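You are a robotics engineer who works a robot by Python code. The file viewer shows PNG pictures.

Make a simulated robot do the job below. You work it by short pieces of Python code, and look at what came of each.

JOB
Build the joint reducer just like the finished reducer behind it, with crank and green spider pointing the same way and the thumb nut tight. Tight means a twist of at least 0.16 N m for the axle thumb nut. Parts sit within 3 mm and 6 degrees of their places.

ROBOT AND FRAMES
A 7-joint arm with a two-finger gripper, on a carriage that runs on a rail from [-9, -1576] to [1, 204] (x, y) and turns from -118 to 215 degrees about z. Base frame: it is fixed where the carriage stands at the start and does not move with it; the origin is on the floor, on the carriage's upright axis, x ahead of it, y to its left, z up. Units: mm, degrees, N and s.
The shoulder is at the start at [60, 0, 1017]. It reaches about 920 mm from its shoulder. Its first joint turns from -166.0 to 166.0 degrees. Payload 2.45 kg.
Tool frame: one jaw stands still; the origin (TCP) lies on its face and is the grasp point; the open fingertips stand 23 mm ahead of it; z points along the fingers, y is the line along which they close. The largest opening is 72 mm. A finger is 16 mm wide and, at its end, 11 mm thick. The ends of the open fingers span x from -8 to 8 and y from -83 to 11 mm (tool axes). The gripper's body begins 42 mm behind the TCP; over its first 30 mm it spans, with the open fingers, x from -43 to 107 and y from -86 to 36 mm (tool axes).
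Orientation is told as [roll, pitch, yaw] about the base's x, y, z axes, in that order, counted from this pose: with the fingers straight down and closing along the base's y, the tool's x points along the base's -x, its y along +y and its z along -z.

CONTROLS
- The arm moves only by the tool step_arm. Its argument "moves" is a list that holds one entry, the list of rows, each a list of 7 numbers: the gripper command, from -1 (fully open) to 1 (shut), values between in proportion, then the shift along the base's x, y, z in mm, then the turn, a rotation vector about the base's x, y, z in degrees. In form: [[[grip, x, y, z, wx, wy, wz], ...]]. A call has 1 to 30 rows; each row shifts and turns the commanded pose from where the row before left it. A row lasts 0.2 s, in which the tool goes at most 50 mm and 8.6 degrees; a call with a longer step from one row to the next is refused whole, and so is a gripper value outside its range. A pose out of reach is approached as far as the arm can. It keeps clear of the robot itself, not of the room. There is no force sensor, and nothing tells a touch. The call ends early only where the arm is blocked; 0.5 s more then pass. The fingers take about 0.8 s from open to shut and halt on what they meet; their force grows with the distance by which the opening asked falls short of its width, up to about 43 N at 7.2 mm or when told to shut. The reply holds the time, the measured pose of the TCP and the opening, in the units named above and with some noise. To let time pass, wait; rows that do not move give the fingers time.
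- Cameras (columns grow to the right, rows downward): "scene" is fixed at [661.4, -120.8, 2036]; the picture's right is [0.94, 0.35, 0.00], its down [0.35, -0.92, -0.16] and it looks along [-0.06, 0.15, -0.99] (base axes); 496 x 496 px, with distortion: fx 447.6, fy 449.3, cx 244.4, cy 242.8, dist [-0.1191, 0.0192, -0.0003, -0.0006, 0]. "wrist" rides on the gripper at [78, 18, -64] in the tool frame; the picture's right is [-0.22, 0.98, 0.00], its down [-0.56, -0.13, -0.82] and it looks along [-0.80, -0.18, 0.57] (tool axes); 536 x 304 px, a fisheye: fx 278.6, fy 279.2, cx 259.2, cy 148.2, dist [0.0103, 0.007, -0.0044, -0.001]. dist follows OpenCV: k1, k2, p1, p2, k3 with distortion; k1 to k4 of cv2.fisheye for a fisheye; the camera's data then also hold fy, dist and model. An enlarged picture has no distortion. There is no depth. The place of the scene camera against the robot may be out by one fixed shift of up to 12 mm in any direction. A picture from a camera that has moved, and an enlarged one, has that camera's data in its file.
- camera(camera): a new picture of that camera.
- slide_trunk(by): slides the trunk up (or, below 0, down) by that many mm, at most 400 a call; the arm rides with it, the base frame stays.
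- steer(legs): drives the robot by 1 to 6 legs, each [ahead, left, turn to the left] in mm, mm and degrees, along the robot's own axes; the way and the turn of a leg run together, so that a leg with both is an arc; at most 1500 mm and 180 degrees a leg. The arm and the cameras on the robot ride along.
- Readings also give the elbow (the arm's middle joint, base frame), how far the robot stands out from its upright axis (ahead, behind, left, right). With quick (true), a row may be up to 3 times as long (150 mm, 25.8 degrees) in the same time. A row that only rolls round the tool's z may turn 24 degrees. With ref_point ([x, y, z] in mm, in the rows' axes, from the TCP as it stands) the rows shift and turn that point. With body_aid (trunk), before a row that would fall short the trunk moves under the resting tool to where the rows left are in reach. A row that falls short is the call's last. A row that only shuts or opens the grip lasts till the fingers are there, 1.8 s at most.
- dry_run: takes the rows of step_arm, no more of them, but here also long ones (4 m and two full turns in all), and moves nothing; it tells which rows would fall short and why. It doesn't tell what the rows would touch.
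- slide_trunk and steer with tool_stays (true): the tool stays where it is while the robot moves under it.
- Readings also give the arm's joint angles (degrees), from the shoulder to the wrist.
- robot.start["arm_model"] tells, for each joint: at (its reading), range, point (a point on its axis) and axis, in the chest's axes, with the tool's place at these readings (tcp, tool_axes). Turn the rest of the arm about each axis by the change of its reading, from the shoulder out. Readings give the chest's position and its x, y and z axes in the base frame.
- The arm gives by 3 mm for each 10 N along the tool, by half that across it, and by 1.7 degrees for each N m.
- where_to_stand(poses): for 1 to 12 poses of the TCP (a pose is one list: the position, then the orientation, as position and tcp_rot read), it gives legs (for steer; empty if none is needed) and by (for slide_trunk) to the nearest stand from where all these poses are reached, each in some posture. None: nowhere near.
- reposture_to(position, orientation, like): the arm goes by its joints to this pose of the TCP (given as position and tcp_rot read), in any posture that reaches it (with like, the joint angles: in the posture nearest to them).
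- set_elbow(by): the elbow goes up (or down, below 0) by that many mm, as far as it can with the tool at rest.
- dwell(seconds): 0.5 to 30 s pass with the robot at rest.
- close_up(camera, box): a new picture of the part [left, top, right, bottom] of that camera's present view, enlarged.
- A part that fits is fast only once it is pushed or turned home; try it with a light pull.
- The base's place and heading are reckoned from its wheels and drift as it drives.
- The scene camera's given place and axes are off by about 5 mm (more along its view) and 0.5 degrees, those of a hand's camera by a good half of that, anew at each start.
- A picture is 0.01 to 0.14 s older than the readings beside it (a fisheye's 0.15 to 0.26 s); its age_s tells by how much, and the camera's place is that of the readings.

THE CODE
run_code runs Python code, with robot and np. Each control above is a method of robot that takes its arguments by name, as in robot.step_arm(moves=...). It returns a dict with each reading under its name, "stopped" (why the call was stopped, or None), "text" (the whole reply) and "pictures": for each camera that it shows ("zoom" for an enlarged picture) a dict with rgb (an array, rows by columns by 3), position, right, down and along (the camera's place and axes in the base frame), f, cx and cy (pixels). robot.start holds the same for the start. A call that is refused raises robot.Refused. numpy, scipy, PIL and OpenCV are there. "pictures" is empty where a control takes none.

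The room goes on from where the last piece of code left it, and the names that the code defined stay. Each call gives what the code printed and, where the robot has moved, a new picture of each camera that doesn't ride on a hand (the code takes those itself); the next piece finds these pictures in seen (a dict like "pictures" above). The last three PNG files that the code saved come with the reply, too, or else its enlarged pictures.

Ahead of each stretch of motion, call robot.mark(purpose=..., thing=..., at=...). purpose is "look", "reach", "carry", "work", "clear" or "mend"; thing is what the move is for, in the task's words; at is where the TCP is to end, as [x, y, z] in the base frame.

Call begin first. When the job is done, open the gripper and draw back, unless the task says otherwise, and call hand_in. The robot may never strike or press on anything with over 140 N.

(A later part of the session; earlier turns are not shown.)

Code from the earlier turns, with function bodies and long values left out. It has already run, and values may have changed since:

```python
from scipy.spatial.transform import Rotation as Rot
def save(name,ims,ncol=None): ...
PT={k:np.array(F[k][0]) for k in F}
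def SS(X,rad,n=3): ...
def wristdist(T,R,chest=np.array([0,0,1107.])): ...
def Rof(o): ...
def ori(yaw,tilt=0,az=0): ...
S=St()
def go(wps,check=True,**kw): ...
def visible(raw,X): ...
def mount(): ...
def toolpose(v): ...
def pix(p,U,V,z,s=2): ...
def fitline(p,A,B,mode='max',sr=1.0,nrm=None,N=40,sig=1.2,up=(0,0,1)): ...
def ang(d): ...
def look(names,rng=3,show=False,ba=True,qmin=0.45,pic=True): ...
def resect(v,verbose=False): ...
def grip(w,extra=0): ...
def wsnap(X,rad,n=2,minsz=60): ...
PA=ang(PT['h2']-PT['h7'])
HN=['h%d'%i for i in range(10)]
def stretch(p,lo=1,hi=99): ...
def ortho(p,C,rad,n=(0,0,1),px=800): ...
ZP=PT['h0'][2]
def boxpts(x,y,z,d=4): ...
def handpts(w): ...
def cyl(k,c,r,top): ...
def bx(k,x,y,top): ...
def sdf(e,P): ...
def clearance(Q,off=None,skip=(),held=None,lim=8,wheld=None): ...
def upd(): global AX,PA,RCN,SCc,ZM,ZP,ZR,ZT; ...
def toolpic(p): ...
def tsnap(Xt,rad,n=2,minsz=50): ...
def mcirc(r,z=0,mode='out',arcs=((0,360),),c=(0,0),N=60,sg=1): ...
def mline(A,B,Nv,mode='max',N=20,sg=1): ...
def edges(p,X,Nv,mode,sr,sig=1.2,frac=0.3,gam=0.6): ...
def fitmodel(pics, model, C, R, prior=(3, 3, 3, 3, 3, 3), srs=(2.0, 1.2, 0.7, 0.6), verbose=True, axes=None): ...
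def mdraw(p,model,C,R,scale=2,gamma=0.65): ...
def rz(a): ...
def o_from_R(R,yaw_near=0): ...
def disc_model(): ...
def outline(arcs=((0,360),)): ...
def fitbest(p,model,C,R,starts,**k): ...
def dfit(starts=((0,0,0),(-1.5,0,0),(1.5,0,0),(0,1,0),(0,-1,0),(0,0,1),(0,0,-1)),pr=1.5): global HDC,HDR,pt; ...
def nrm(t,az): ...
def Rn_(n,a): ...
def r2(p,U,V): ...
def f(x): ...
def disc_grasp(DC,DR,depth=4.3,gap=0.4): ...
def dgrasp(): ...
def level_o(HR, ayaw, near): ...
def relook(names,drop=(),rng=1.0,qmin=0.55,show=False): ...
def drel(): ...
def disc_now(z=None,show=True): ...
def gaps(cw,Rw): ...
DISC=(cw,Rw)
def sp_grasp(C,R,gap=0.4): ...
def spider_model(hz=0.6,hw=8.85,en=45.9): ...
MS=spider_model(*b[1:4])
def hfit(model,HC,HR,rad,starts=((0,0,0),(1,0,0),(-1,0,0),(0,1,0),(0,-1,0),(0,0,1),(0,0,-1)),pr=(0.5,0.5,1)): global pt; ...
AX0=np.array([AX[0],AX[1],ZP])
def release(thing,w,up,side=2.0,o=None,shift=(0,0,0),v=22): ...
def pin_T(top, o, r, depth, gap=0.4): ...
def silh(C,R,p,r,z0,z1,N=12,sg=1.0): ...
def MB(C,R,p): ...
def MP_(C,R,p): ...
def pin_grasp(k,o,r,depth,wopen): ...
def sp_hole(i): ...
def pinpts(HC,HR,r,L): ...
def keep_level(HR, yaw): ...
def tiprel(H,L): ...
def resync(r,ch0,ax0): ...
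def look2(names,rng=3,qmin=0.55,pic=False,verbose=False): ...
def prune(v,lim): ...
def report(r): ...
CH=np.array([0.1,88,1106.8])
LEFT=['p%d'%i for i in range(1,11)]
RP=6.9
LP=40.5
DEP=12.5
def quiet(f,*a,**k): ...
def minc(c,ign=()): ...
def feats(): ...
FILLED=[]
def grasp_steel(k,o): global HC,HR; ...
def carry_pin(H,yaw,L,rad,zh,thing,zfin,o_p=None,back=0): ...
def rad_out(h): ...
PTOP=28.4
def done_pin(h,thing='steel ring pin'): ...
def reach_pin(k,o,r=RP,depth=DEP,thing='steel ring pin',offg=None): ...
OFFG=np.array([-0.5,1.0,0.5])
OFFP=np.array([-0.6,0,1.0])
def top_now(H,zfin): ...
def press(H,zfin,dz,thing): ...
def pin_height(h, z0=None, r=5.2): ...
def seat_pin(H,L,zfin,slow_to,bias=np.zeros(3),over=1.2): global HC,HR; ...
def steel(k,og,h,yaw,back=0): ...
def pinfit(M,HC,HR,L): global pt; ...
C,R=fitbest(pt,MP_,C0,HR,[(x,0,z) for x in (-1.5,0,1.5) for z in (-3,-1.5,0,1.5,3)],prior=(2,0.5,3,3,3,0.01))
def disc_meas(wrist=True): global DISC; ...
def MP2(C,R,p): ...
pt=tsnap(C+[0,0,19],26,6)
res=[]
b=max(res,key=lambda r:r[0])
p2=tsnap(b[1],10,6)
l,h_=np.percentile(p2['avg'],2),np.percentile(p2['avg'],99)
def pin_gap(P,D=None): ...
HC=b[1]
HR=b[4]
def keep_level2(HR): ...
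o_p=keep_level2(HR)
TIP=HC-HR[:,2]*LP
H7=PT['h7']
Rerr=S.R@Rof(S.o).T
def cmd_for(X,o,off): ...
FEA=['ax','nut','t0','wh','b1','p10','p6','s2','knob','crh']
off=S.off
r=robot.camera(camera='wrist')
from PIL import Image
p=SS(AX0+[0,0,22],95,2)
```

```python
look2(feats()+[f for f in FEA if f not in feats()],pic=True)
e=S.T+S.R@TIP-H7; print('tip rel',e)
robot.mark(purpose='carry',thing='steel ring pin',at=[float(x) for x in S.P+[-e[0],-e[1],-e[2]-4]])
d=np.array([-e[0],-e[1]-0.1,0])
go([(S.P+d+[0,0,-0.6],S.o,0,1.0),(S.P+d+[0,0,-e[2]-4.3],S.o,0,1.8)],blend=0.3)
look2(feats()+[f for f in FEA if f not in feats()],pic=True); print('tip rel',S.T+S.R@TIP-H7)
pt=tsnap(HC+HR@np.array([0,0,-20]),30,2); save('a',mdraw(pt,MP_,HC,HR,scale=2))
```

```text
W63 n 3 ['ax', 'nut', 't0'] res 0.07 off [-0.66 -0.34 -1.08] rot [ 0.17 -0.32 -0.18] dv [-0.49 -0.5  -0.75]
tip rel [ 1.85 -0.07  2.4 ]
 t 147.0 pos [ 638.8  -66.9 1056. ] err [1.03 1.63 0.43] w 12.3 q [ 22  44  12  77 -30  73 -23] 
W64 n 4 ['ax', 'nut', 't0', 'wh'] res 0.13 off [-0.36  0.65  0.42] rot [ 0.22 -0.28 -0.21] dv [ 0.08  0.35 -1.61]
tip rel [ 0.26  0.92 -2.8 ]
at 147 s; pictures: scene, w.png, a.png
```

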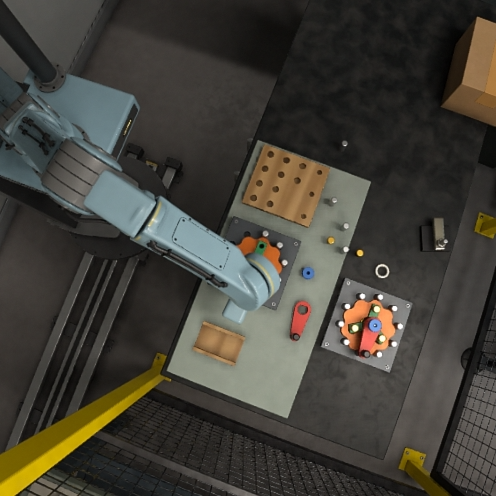

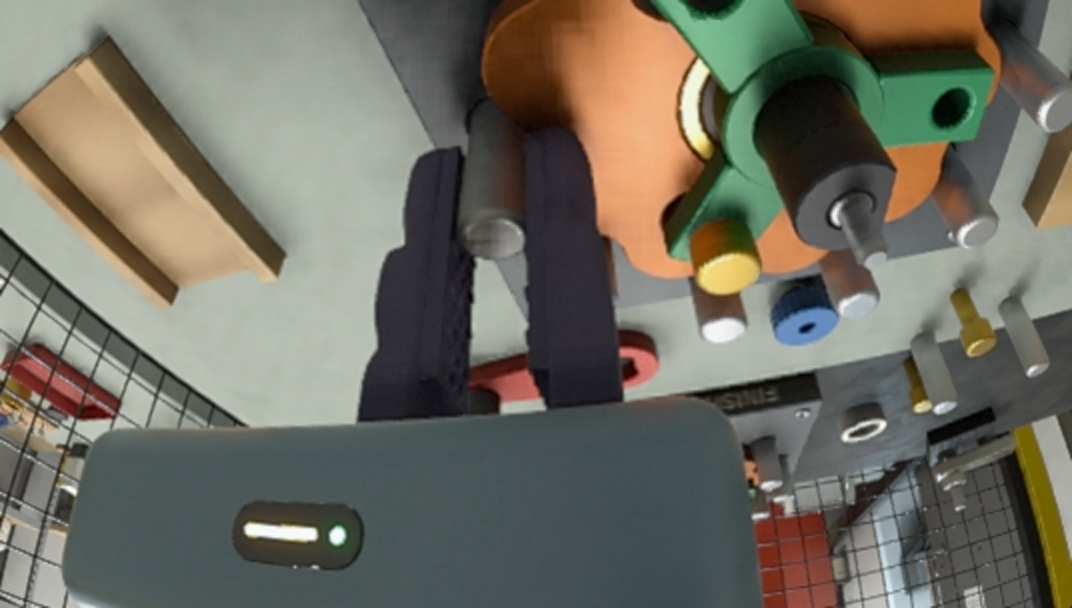

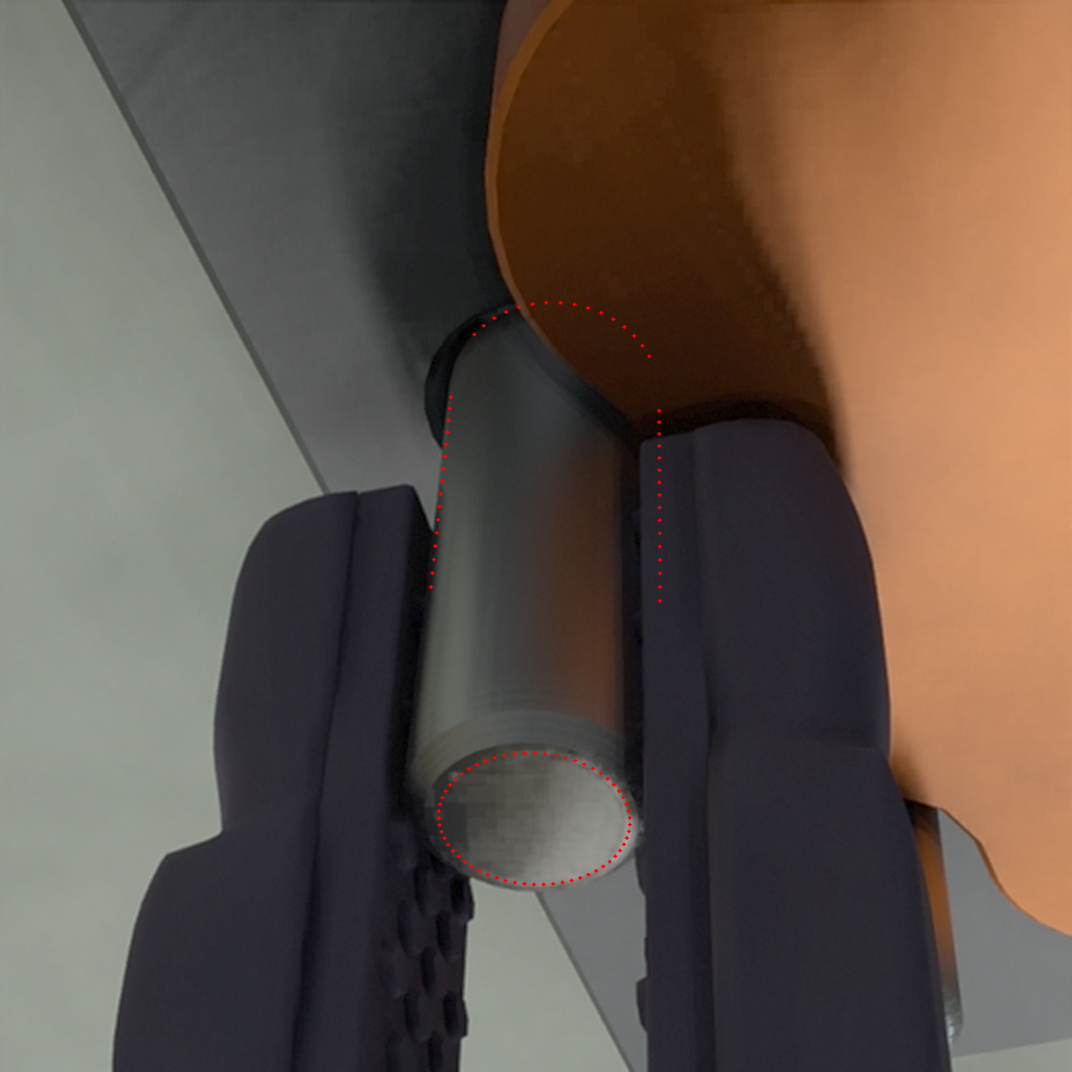

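```python
robot.mark(purpose='carry',thing='steel ring pin',at=[float(x) for x in S.P])
grip(16.5,extra=1)
look2(feats(),pic=True)
pt=tsnap(HC+HR@np.array([0,0,-20]),30,2); save('a',mdraw(pt,MP_,HC,HR,scale=2))
```

```text
t 147.6 pos [ 637.8  -66.9 1057.3] err [0.03 1.63 1.73] w 16.2 q [ 22  44  12  77 -30  73 -23] 
W65 n 3 ['ax', 'nut', 't0'] res 0.08 off [-0.95  1.36 -0.16] rot [ 0.22 -0.35 -0.17] dv [-0.59  0.66 -0.45]
at 148 s; pictures: scene, w.png, a.png
```

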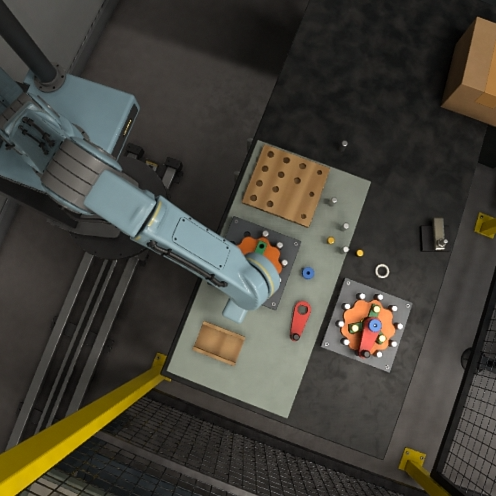

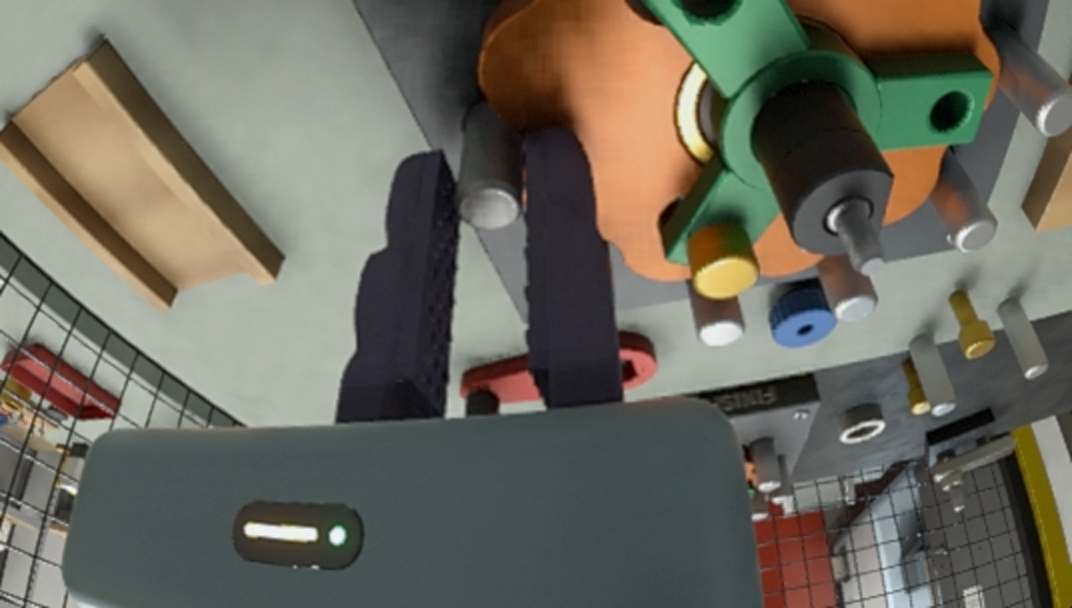

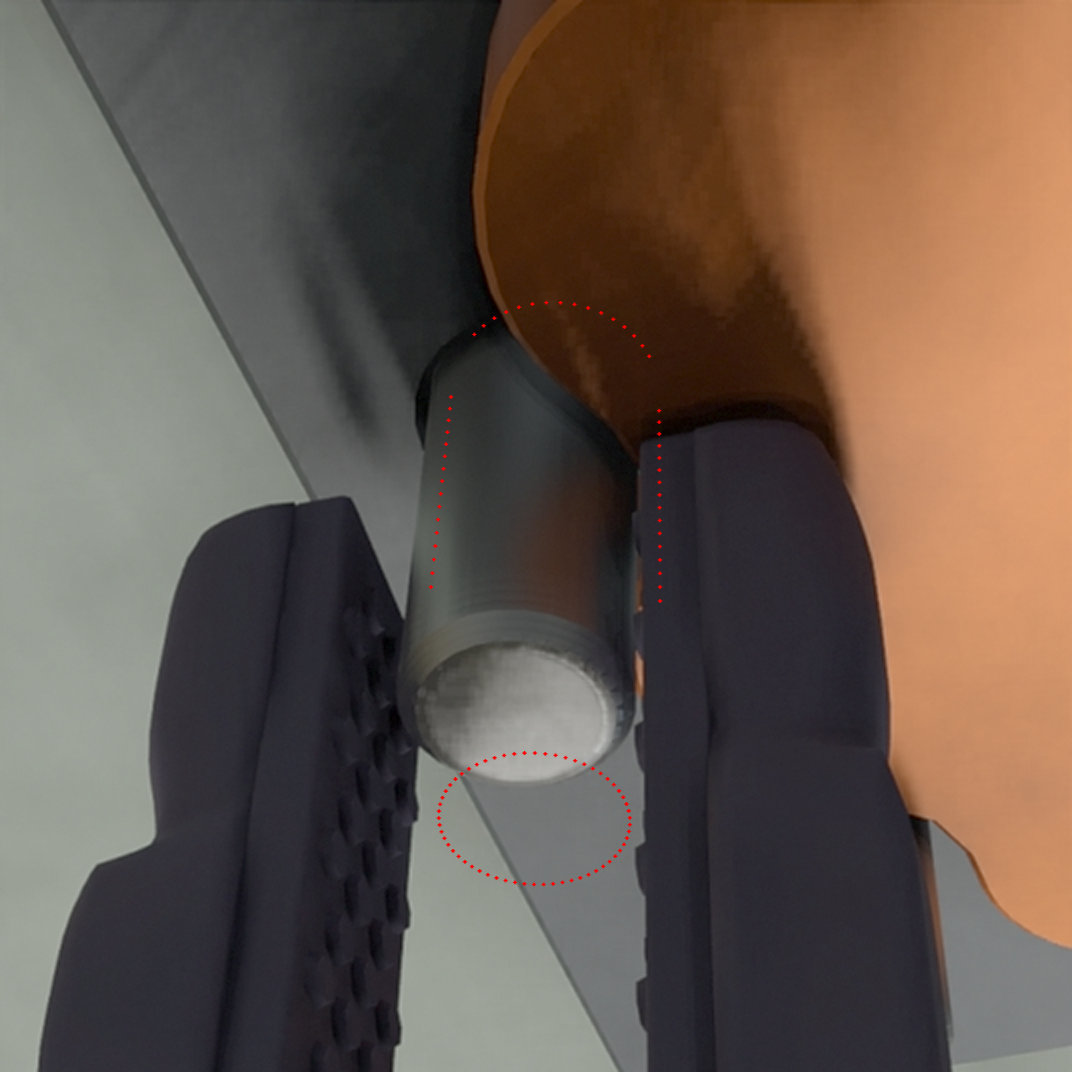

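```python
pin_height('h7'); 
for h in ['h9','h0','h1','h2']: 
    try: pin_height(h)
    except Exception as e: print(h,e)
pics=disc_meas()
print({k:PT[k] for k in LEFT+['b1','b2','wh']}, OFFG, OFFP)
for k in LEFT:
    for tl in (0,5,8,12):
        az=np.degrees(np.arctan2(PT[k][1]-88,PT[k][0])); o=ori(az,tl,az); T=pin_T(PT[k],o,RP,DEP)
        print(k,tl,round(az),round(wristdist(T,Rof(o),CH)),round(wristdist(T+[0,0,60],Rof(o),CH)))
```

```text
h7 top z rel 28.1 lateral 0.2 r 5.13 q 0.84
h9 top z rel 27.9 lateral 0.3 r 5.06 q 0.92
h0 top z rel 28.0 lateral 0.3 r 5.14 q 0.77
h1 top z rel 28.0 lateral 0.0 r 5.12 q 0.92
h2 top z rel 28.3 lateral 0.0 r 5.45 q 0.61
disc [ 0.68 -3.05 11.92] dir 118.01 q 0.30
pin gaps [0.63, 0.19, -0.0, -0.1, -0.11, 0.12, 0.47, 1.08, 1.43, 1.03]
{'p4': array([ 734.86,  321.14, 1034.83]), 'p5': array([ 754.11,  182.5 , 1040.68]), 'p6': array([ 797.96,  136.13, 1040.68]), 'p10': array([ 813.97,   85.71, 1040.68]), 'b1': array([ 777.55,   95.31, 1030.51]), 'b2': array([ 849.23,   92.42, 1025.  ]), 'wh': array([ 914.54,   74.18, 1008.17])} [-0.5  1.   0.5] [-0.6  0.   1. ]
p4 0 18 724 737
p4 5 18 707 719
p4 8 18 696 709
p4 12 18 682 695
p5 0 7 712 725
p5 5 7 694 708
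p5 8 7 684 697
p5 12 7 669 683
p6 0 3 750 763
p6 5 3 733 745
p6 8 3 722 735
p6 12 3 708 721
p10 0 0 764 777
p10 5 0 747 759
p10 8 0 736 749
p10 12 0 722 735
at 148 s; pictures: 1543_zoom.png, 1544_zoom.png, 1545_zoom.png
```

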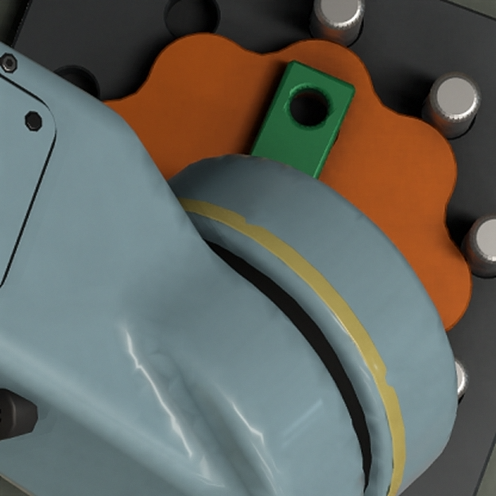

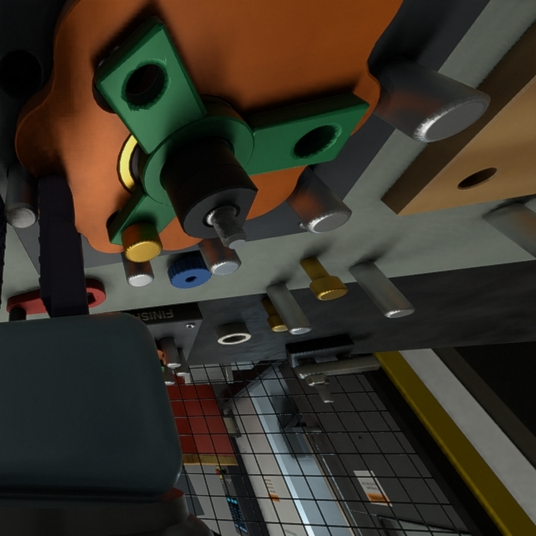

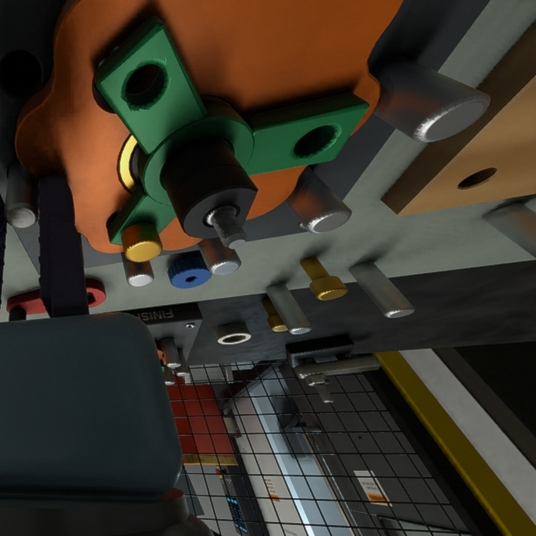

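```python
FILLED.append('h7'); cyl('Ph7',PT['h7'],6.9,ZP+PTOP); ty=Rof(S.o)[:,1]
robot.mark(purpose='clear',thing='steel ring pin',at=[float(x) for x in S.P+1.0*ty+[0,0,27]])
go([(S.P+1.0*ty+[0,0,3],S.o,20,5),(S.P+1.0*ty+[0,0,27],S.o,22,16)],blend=1.5)
og=ori(7,1,7)
ok=reach_pin('p5',og); print(ok)
```

```text
t 149.1 pos [ 640.   -67.9 1083.4] err [ 2.15 -0.37  0.84] w 22.2 q [ 22  43  12  75 -31  77 -25] 
reach p5 0 10 10 {}
 t 151.4 pos [ 753.7  193.6 1070.5] err [ 0.83  1.23 -0.82] w 24.5 q [ -4  60  11  41 -38  94 -23] 
W66 n 7 ['s2', 'nut', 't0', 'p4', 'p5', 'p10', 'b1'] res 0.15 off [-1.37 -0.77 -1.68] rot [ 0.49 -0.16 -0.11] dv [-1.05 -2.55 -0.1 ]
True
at 151 s; pictures: scene, w.png
```

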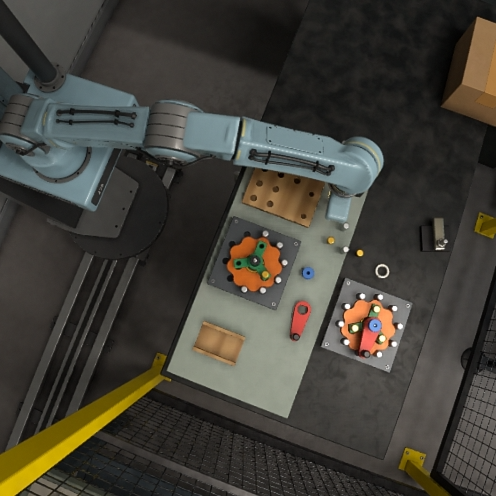

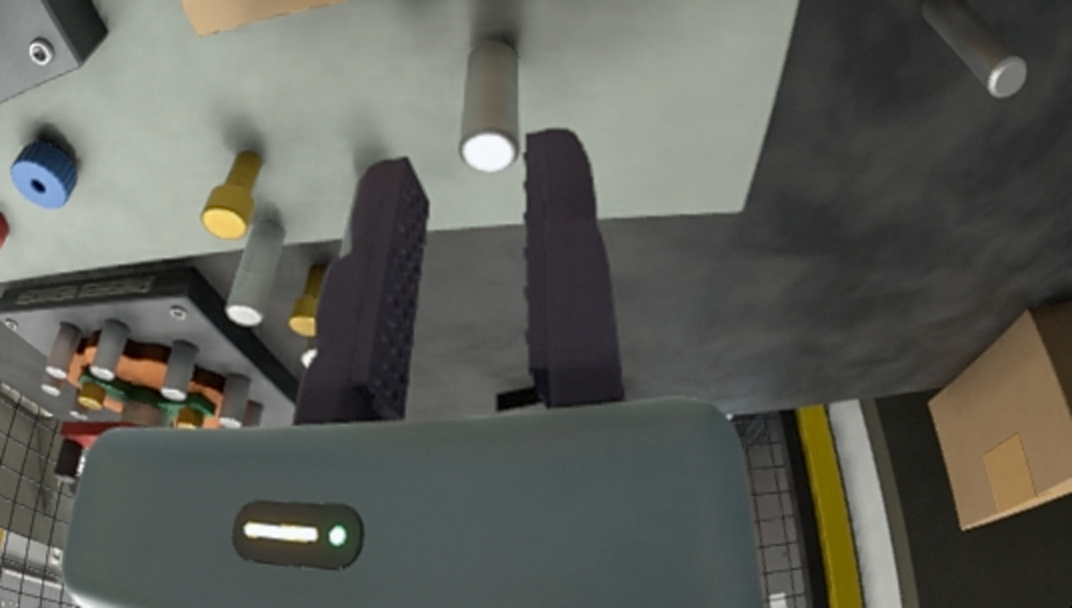

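```python
pics=disc_meas(wrist=False)
print([round(pin_gap(PT[h]),2) for h in HN])
ps=SS(AX0+[0,0,22],55,4)
SPC,SPR=fitmodel(ps,MS,AX0+[0,0,22.0],rz(PA+120),prior=(1,1,.05,.05,.05,2)); print(SPC-AX0,(ang(SPR[:,0])-PA)%360)
pz=SS(AX0+[0,0,15],85,3)
save('s',[mdraw(pz,[outline()],*DISC,scale=2)])
grasp_steel('p5',og); print(S.last['width'])
```

```text
disc [ 0.52 -3.32 12.02] dir 118.00 q 0.46
pin gaps [0.93, 0.51, 0.26, 0.08, -0.05, -0.01, 0.23, 0.75, 1.36, 1.26]
[np.float64(0.9), np.float64(0.51), np.float64(0.26), np.float64(0.08), np.float64(-0.05), np.float64(-0.01), np.float64(0.23), np.float64(0.7), np.float64(1.33), np.float64(1.26)]
fit x [-0.62 -0.15 -0.01  0.01 -0.   -2.87] med 0.141 q 0.52 sd [0.02 0.02 0.05 0.05 0.05 0.06]
[ 0.46  0.43 21.99] 117.12750191502607
 t 152.4 pos [ 753.8  191.2 1055. ] err [-0.31  0.05  2.  ] w 19.6 q [ -4  61  12  42 -37  91 -22] 
 t 153.2 pos [ 753.9  191.2 1054.9] err [-0.21  0.05  1.9 ] w 12.0 q [ -4  61  12  42 -37  91 -22] 
W67 n 5 ['t0', 'p4', 'p6', 'p10', 'b1'] res 0.13 off [-1.17 -0.69  0.39] rot [ 0.49 -0.05 -0.1 ] dv [-0.85  0.88 -1.04]
in hand [ 0.05 -6.64 12.74] d [ 0.01 -0.14  0.1 ] tilt [0.01 0.17] q 0.90
12.0
at 153 s; pictures: scene, s.png, a.png
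```

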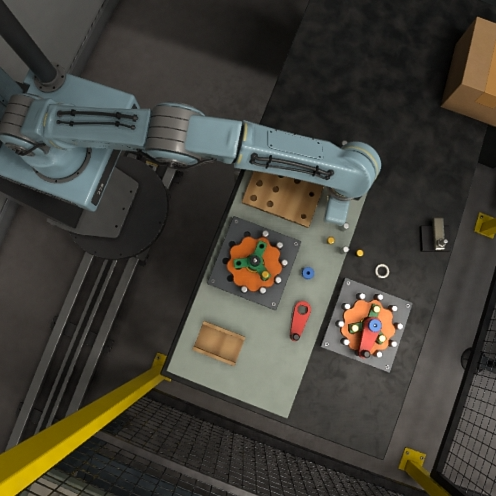

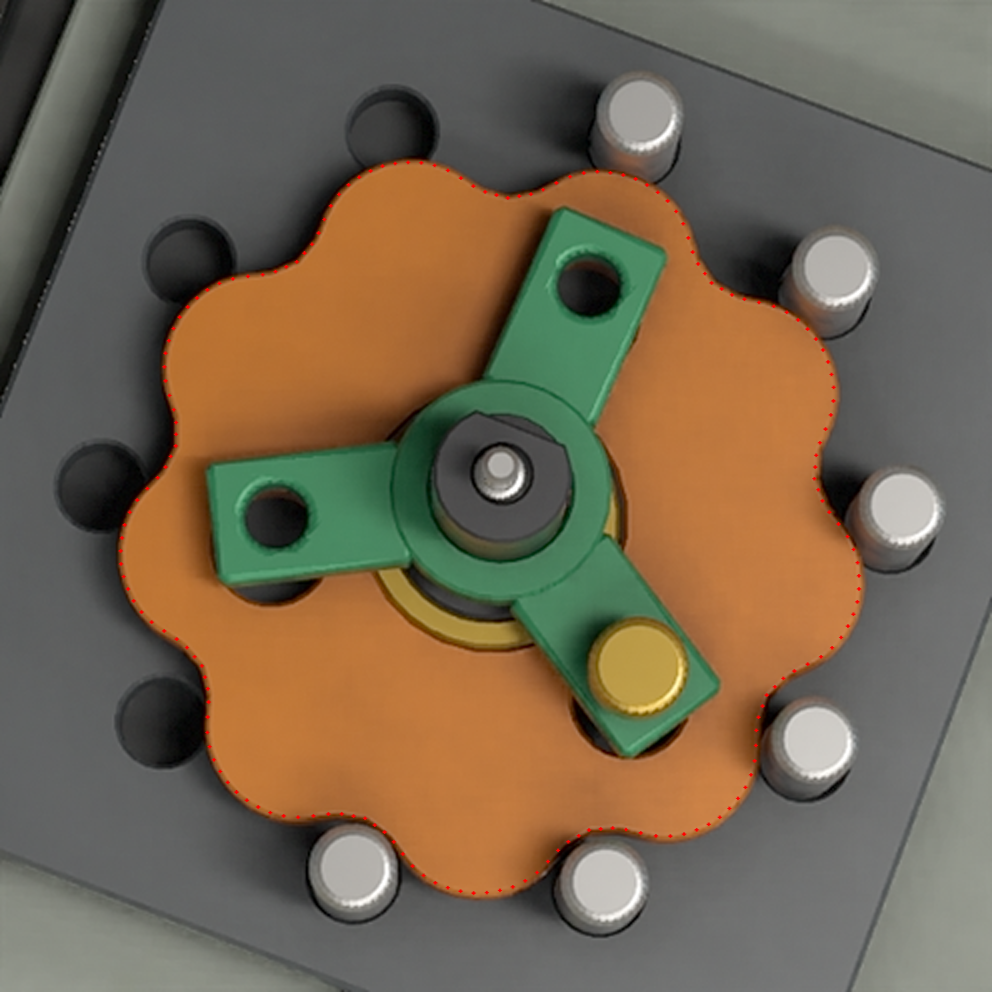

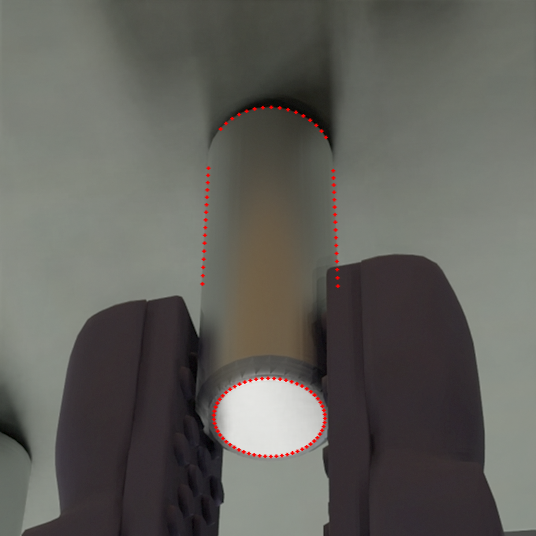

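```python
def disc_out(h):
    P=PT[h]; g=np.array([pin_gap(P+[.3,0,0])-pin_gap(P-[.3,0,0]),pin_gap(P+[0,.3,0])-pin_gap(P-[0,.3,0]),0]); return g/np.linalg.norm(g)
def seat_ring(h):
    global HC,HR
    H=PT[h]; L=LP; zfin=ZP+PTOP; n=disc_out(h); b1=n*max(0.3,min(1.3,0.9-pin_gap(H))); b2=n*0.3
    look2(feats(),pic=False); e=tiprel(H,L)-b1; print('gap %.2f'%pin_gap(H),'bias',b1)
    if S.nf<3: print('few features'); return False
    if np.hypot(e[0],e[1])>1.5:
        go([(S.P+[-e[0],-e[1],-min(2,max(0,e[2]-14.5))],S.o,0,1.6)]); look2(feats()); e=tiprel(H,L)-b1
    zc=zfin-(S.R@HC)[2]-1.5-0.6; dz=zc-S.P[2]; dxy=np.array([-e[0],-e[1],0])
    go([(S.P+dxy+[0,0,-1.8],S.o,0,1.8),(S.P+dxy+[0,0,-(e[2]-8)],S.o,0,3.4),(S.P+dxy+b2-b1+[0,0,-(e[2]-3)],S.o,0,4),(S.P+dxy+b2-b1+[0,0,dz],S.o,0,5)],blend=[0.6,1,1])
    look2(feats(),pic=True); pt=tsnap(HC,14,2); C,R=quiet(fitmodel,pt,[mcirc(5.2,0,'in')],HC,HR,prior=(0.3,0.3,3,1,1,.01)); print('slip',C-HC)
    e=top_now(H,zfin); return abs(e[2])<2 and np.hypot(e[0],e[1])<1.5 and np.linalg.norm(C-HC)<1.5
print(disc_out('h6'),disc_out('h5'),disc_out('h4'),disc_out('h3'))
ok=carry_pin(PT['h6'],25,LP,RP,ZP+17.5,'steel ring pin',ZP+PTOP); print(ok)
if ok:
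    look2(feats(),pic=True); tiprel(PT['h6'],LP)
```

```text
[-0.94 -0.33  0.  ] [-0.98  0.18  0.  ] [-0.75  0.66  0.  ] [-0.42  0.91  0.  ]
carry -30 0 14 {}
 t 156.3 pos [ 595.3  -55.9 1089. ] err [1.48 1.03 0.45] w 12.5 q [ 29  36  20  89 -30  66 -49] 
True
W68 n 9 ['ax', 'knob', 'r7', 'r8', 'q2', 'r4', 'h3', 'h4', 'h6'] res 0.11 off [-0.21  0.44 -0.59] rot [ 0.37  0.05 -0.19] dv [-1.65  1.24 -1.78]
tip rel hole [ 0.33  0.78 15.87]
at 156 s; pictures: scene, w.png
```

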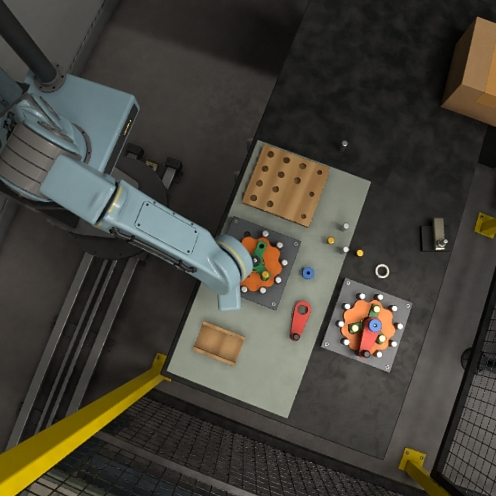

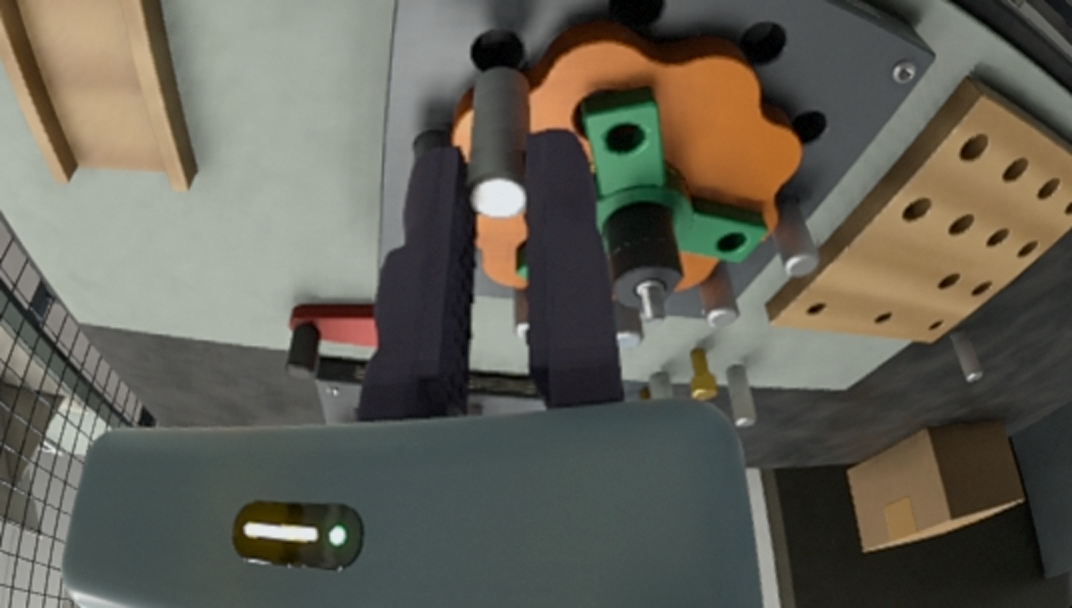

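```python
ok=seat_ring('h6'); print(ok)
```

```text
W69 n 11 ['ax', 'knob', 'r7', 'r8', 'q1', 'q2', 'r2', 'r4', 'h3', 'h4', 'h6'] res 0.10 off [-0.23  0.45 -0.62] rot [ 0.38  0.03 -0.19] dv [-1.67  1.24 -1.81]
tip rel hole [ 0.32  0.79 15.84]
gap 0.23 bias [-0.64 -0.22  0.  ]
 t 158.3 pos [ 593.6  -57.8 1060.3] err [0.38 0.01 2.41] w 12.5 q [ 29  38  19  91 -29  61 -47] 
W70 n 8 ['r7', 'r8', 'q1', 'q2', 'q0', 'h3', 'h4', 'h5'] res 0.10 off [-0.64  0.32  1.68] rot [ 0.34 -0.35 -0.16] dv [-1.32 -0.07 -0.2 ]
slip [-0.11 -0.13  0.03]
top rel [-0.58 -0.5  -0.39]
True
at 158 s; pictures: scene, w.png
```

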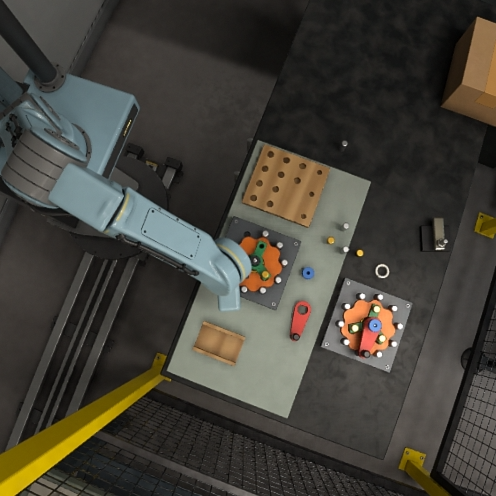

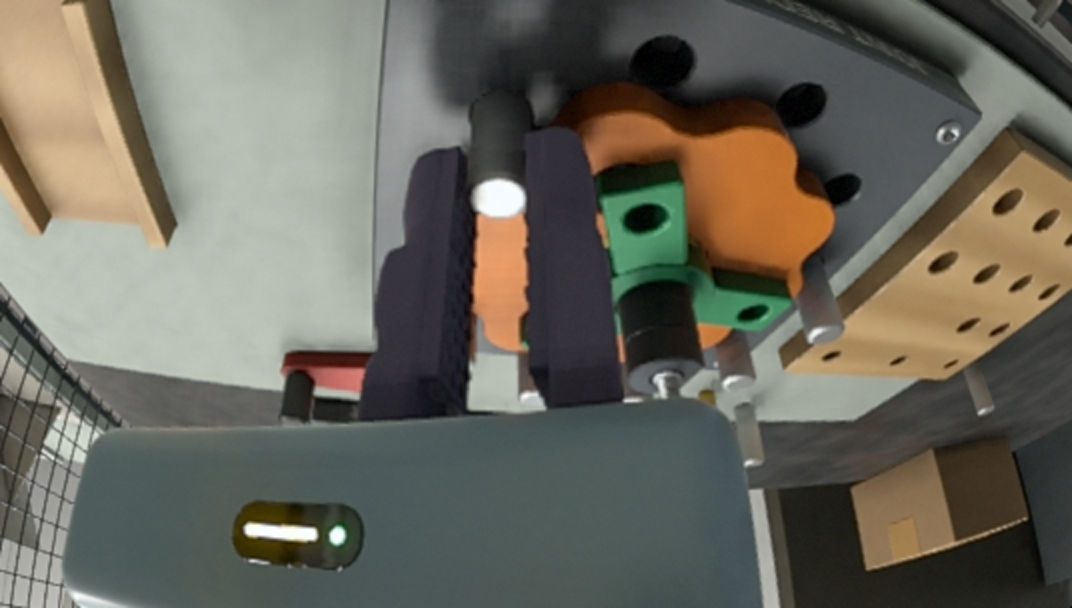

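```python
done_pin('h6')
og=ori(18,5,18)
ok=reach_pin('p4',og); print(ok)
pics=disc_meas(wrist=False)
```

```text
t 160.2 pos [ 592.   -56.  1080.8] err [-0.37  0.   -0.11] w 21.6 q [ 29  36  19  90 -30  65 -48] 
reach p4 35 5 14 {}
 t 163.2 pos [ 730.3  332.4 1067.3] err [0.24 2.42 1.36] w 24.2 q [-15  60  14  42 -38  88 -19] 
W71 n 2 ['p4', 'b2'] res 0.01 off [-1.31  1.18  0.74] rot [ 0.33  0.1  -0.16] dv [-0.9   0.45  0.03]
False
disc [ 0.65 -3.19 12.02] dir 117.95 q 0.43
pin gaps [0.76, 0.36, 0.14, 0.0, -0.07, 0.08, 0.36, 0.91, 1.38, 1.13]
at 163 s; pictures: scene, w.png
```

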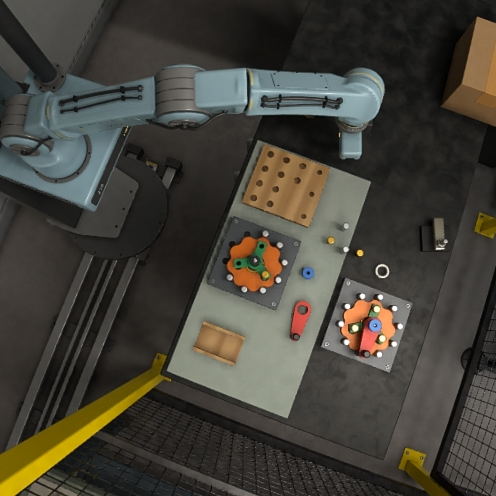

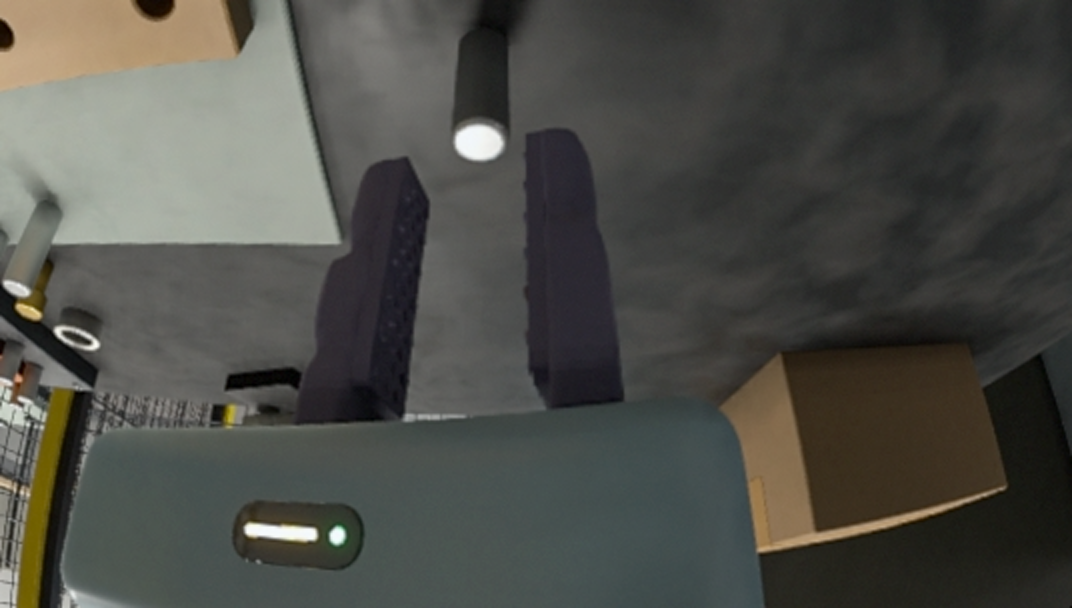

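```python
Cm=S.R.T@(PT['p4']-S.T); print(Cm)
pt=tsnap(Cm+S.R.T@np.array([0,0,-18]),26,2); C,R=fitbest(pt,MP_,Cm,S.R.T,[(0,0,0),(0.8,0,0),(-0.8,0,0),(0,0,0.8),(0,0,-0.8)],prior=(2,2,2,0.05,0.05,0.01))
print(C,S.R@(C-Cm)); save('b',mdraw(pt,MP_,C,R,scale=1))
if np.linalg.norm(C-Cm)<1.5:
    grasp_steel('p4',og); print(S.last['width'])
```

```text
[  0.03 -11.6   31.9 ]
fit x [-0.   -0.01 -0.    0.02 -0.    0.  ] med 0.039 q 0.87 sd [0.22 0.03 0.23 0.04 0.05 0.01]
[  0.08 -11.67  32.09] [-0.01 -0.07 -0.2 ]
 t 164.8 pos [ 733.4  328.9 1047.1] err [1.6  1.95 1.9 ] w 20.8 q [-14  62  14  43 -38  85 -18] 
 t 165.6 pos [ 733.4  328.8 1047.1] err [1.6  1.85 1.9 ] w 12.3 q [-14  62  14  43 -38  85 -18] 
W72 n 1 ['q0'] res 0.01 off [-0.49  0.76  0.81] rot [ 0.27  0.13 -0.19] dv [-2.21  0.22 -0.79]
in hand [ 0.05 -6.76 10.63] d [ 0.46 -0.11 -0.59] tilt [ 0.02 -0.38] q 0.86
12.3
at 166 s; pictures: scene, b.png, a.png
```

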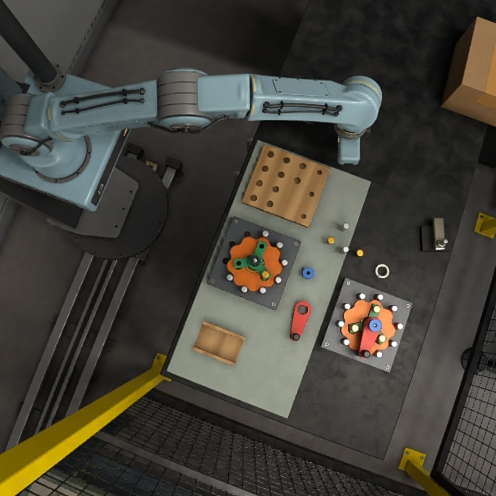

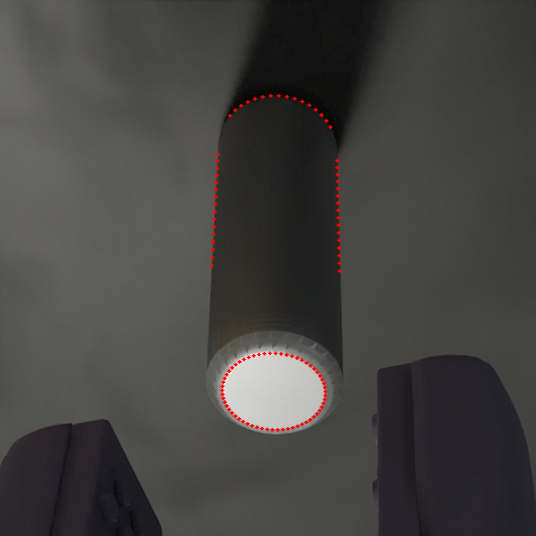

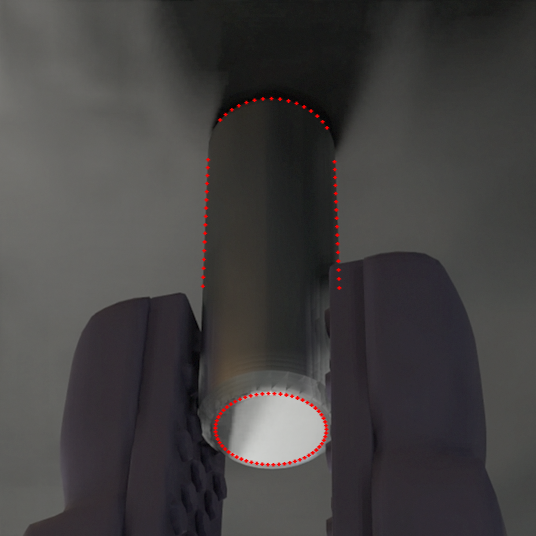

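```python
ok=carry_pin(PT['h5'],5,LP,RP,ZP+17.5,'steel ring pin',ZP+PTOP,back=10); print(ok)
if ok: print(seat_ring('h5'))
```

```text
carry 0 0 15 {}
 t 168.9 pos [ 571.6  -21.1 1089. ] err [-0.27  2.22  2.63] w 12.3 q [ 24  30  15 100 -23  55 -25] 
True
W73 n 12 ['s1', 'crh', 't0', 'r7', 'r8', 'q1', 'q2', 'r5', 'r6', 'h3', 'h4', 'h5'] res 0.12 off [-2.51  0.93  1.85] rot [ 0.44 -0.08 -0.02] dv [-1.07  0.7  -0.64]
tip rel hole [-1.84  1.32 18.3 ]
gap 0.07 bias [-0.82  0.15  0.  ]
 t 169.6 pos [ 573.1  -22.8 1085.4] err [0.21 1.69 1.03] w 12.3 q [ 24  30  15  99 -23  55 -25] 
W74 n 12 ['s1', 't0', 'r7', 'r8', 'q1', 'q2', 'r5', 'r6', 'h3', 'h4', 'h5', 'p6'] res 0.23 off [-2.37  1.47  1.92] rot [ 0.43 -0.13  0.04] dv [-0.91  0.3   1.22]
tip rel hole [-0.63  0.68 16.37]
 t 171.5 pos [ 573.3  -24.5 1060.2] err [0.07 0.62 4.48] w 12.3 q [ 24  33  15 101 -22  50 -23] 
W75 n 6 ['s0', 's1', 'r7', 'r8', 'h3', 'h4'] res 0.10 off [-1.72  1.16  2.95] rot [0.48 0.07 0.01] dv [-1.52  0.09  0.34]
slip [-0.08  0.28  0.02]
top rel [ 0.23 -0.55  0.84]
True
at 172 s; pictures: scene, w.png
```

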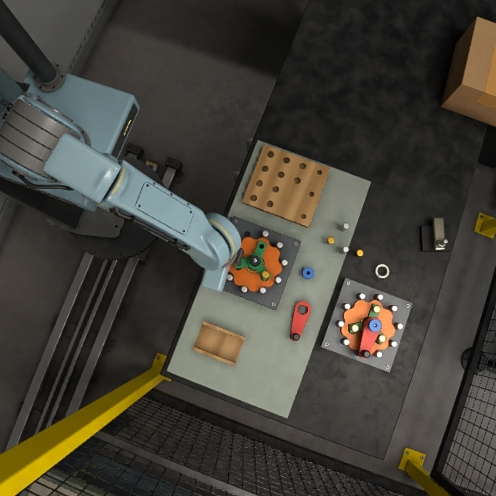

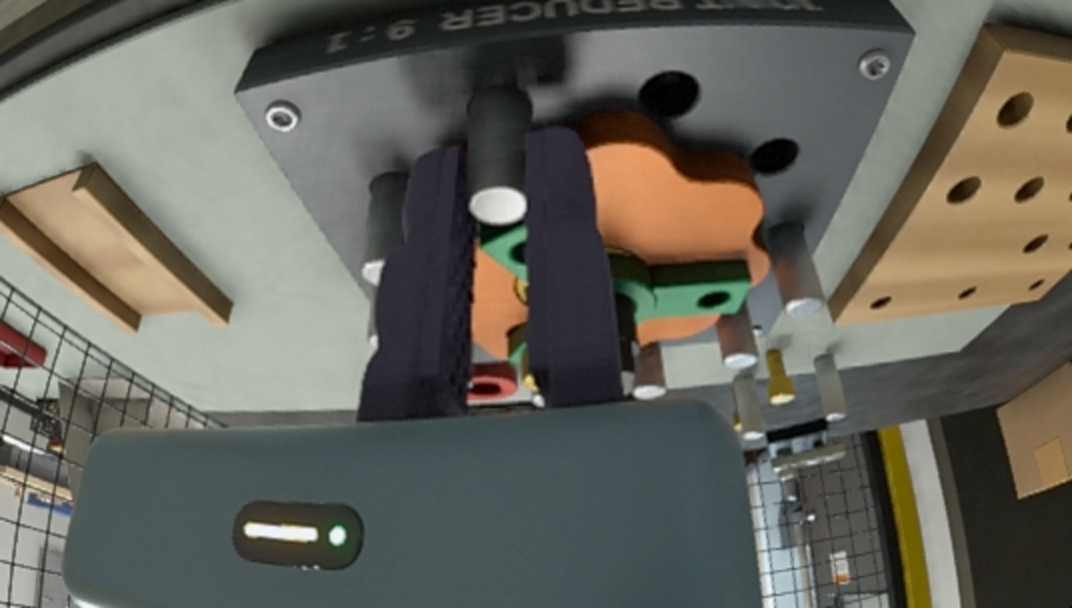

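```python
done_pin('h5')
og=ori(3,8,3)
Tg=pin_T(PT['p6'],og,RP,DEP); clearance(np.array([np.r_[Tg+[0,2,20],og,24],np.r_[Tg,og,24]]),off=np.zeros(3),skip=('p6',))
ok=reach_pin('p6',og); print(ok)
pics=disc_meas(wrist=False)
```

```text
t 173.4 pos [ 573.4  -21.7 1083.2] err [0.35 1.43 4.48] w 22.2 q [ 24  31  15  99 -22  54 -25] 
clearance {}
reach p6 35 5 11 {}
 t 175.8 pos [ 796.5  146.3 1073.5] err [1.81 0.35 1.43] w 24.4 q [ -2  66  10  29 -37  93 -24] 
W76 n 6 ['nut', 't0', 't1', 'p6', 'p10', 'b1'] res 0.11 off [-1.08 -0.6   1.05] rot [0.18 0.03 0.27] dv [-1.91  0.41  0.25]
True
disc [ 0.96 -3.64 12.02] dir 118.84 q 0.43
pin gaps [0.48, 0.42, 0.57, 0.77, 0.89, 0.92, 1.11, 0.79, 0.55, 0.44]
at 176 s; pictures: scene, w.png
```

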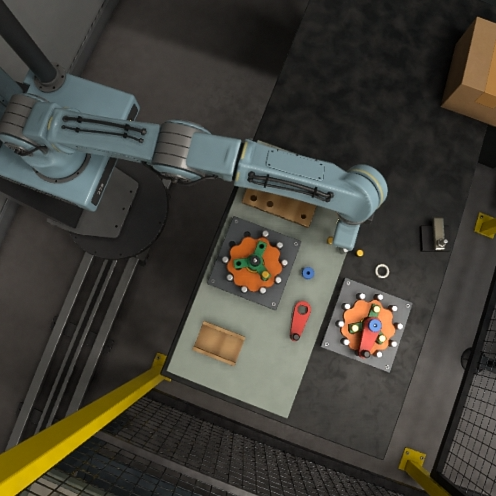

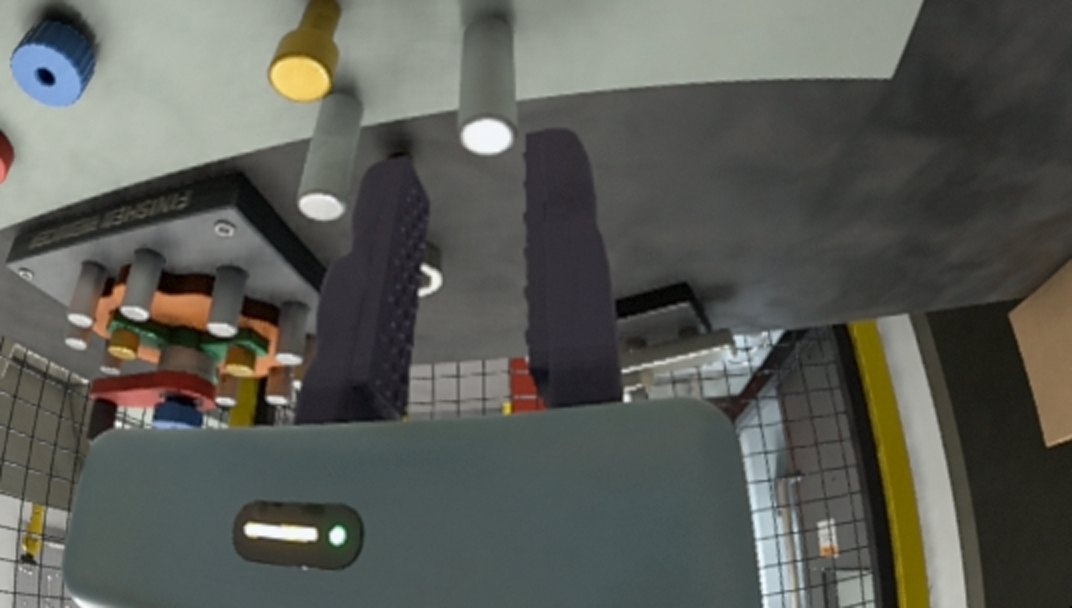

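```python
grasp_steel('p6',og); w=S.last['width']
if 11<w<14.5:
    ok=carry_pin(PT['h4'],-3,LP,RP,ZP+17.5,'steel ring pin',ZP+PTOP,back=12); print(ok)
    if ok: print(seat_ring('h4'))
```

```text
t 177.4 pos [ 794.9  145.8 1051.1] err [-0.53  1.24  0.08] w 20.2 q [ -1  66  10  32 -36  88 -22] 
 t 178.2 pos [ 795.   145.7 1051.1] err [-0.43  1.14  0.08] w 12.4 q [ -1  66  10  32 -36  88 -22] 
W77 n 3 ['t0', 'p10', 'b1'] res 0.13 off [-0.69  0.44  0.07] rot [ 0.28 -0.12  0.18] dv [-2.13  0.49 -1.77]
in hand [-0.67 -6.59 10.  ] d [ 0.56  0.11 -0.65] tilt [-0.03 -0.57] q 0.80
carry 0 0 12 {}
 t 180.8 pos [ 571.3   18.1 1086.1] err [-0.23  1.1   0.26] w 12.4 q [ 19  28  14 104 -21  48 -10] 
True
W78 n 15 ['s1', 's2', 'ax', 'r7', 'r8', 'q1', 'q2', 'r2', 'r5', 'r6', 'q0', 'wh', 'h3', 'h4', 'b1'] res 0.14 off [-0.35  0.18  0.17] rot [ 0.48 -0.28  0.19] dv [1.27 0.53 0.51]
tip rel hole [ 0.52  0.61 16.63]
gap 0.82 bias [-0.23  0.19  0.  ]
 t 182.8 pos [ 570.8   16.2 1058.9] err [ 0.02 -0.37  3.71] w 12.4 q [ 18  30  13 106 -21  43  -8] 
W79 n 8 ['s0', 's1', 's2', 'r7', 'r8', 'q2', 'h3', 'b1'] res 0.08 off [-0.56  0.03  4.81] rot [ 0.44 -0.31  0.15] dv [-0.31  0.03  1.45]
slip [-0.21 -0.   -0.03]
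top rel [-0.63 -0.31  2.71]
False
at 183 s; pictures: scene, a.png, w.png
```

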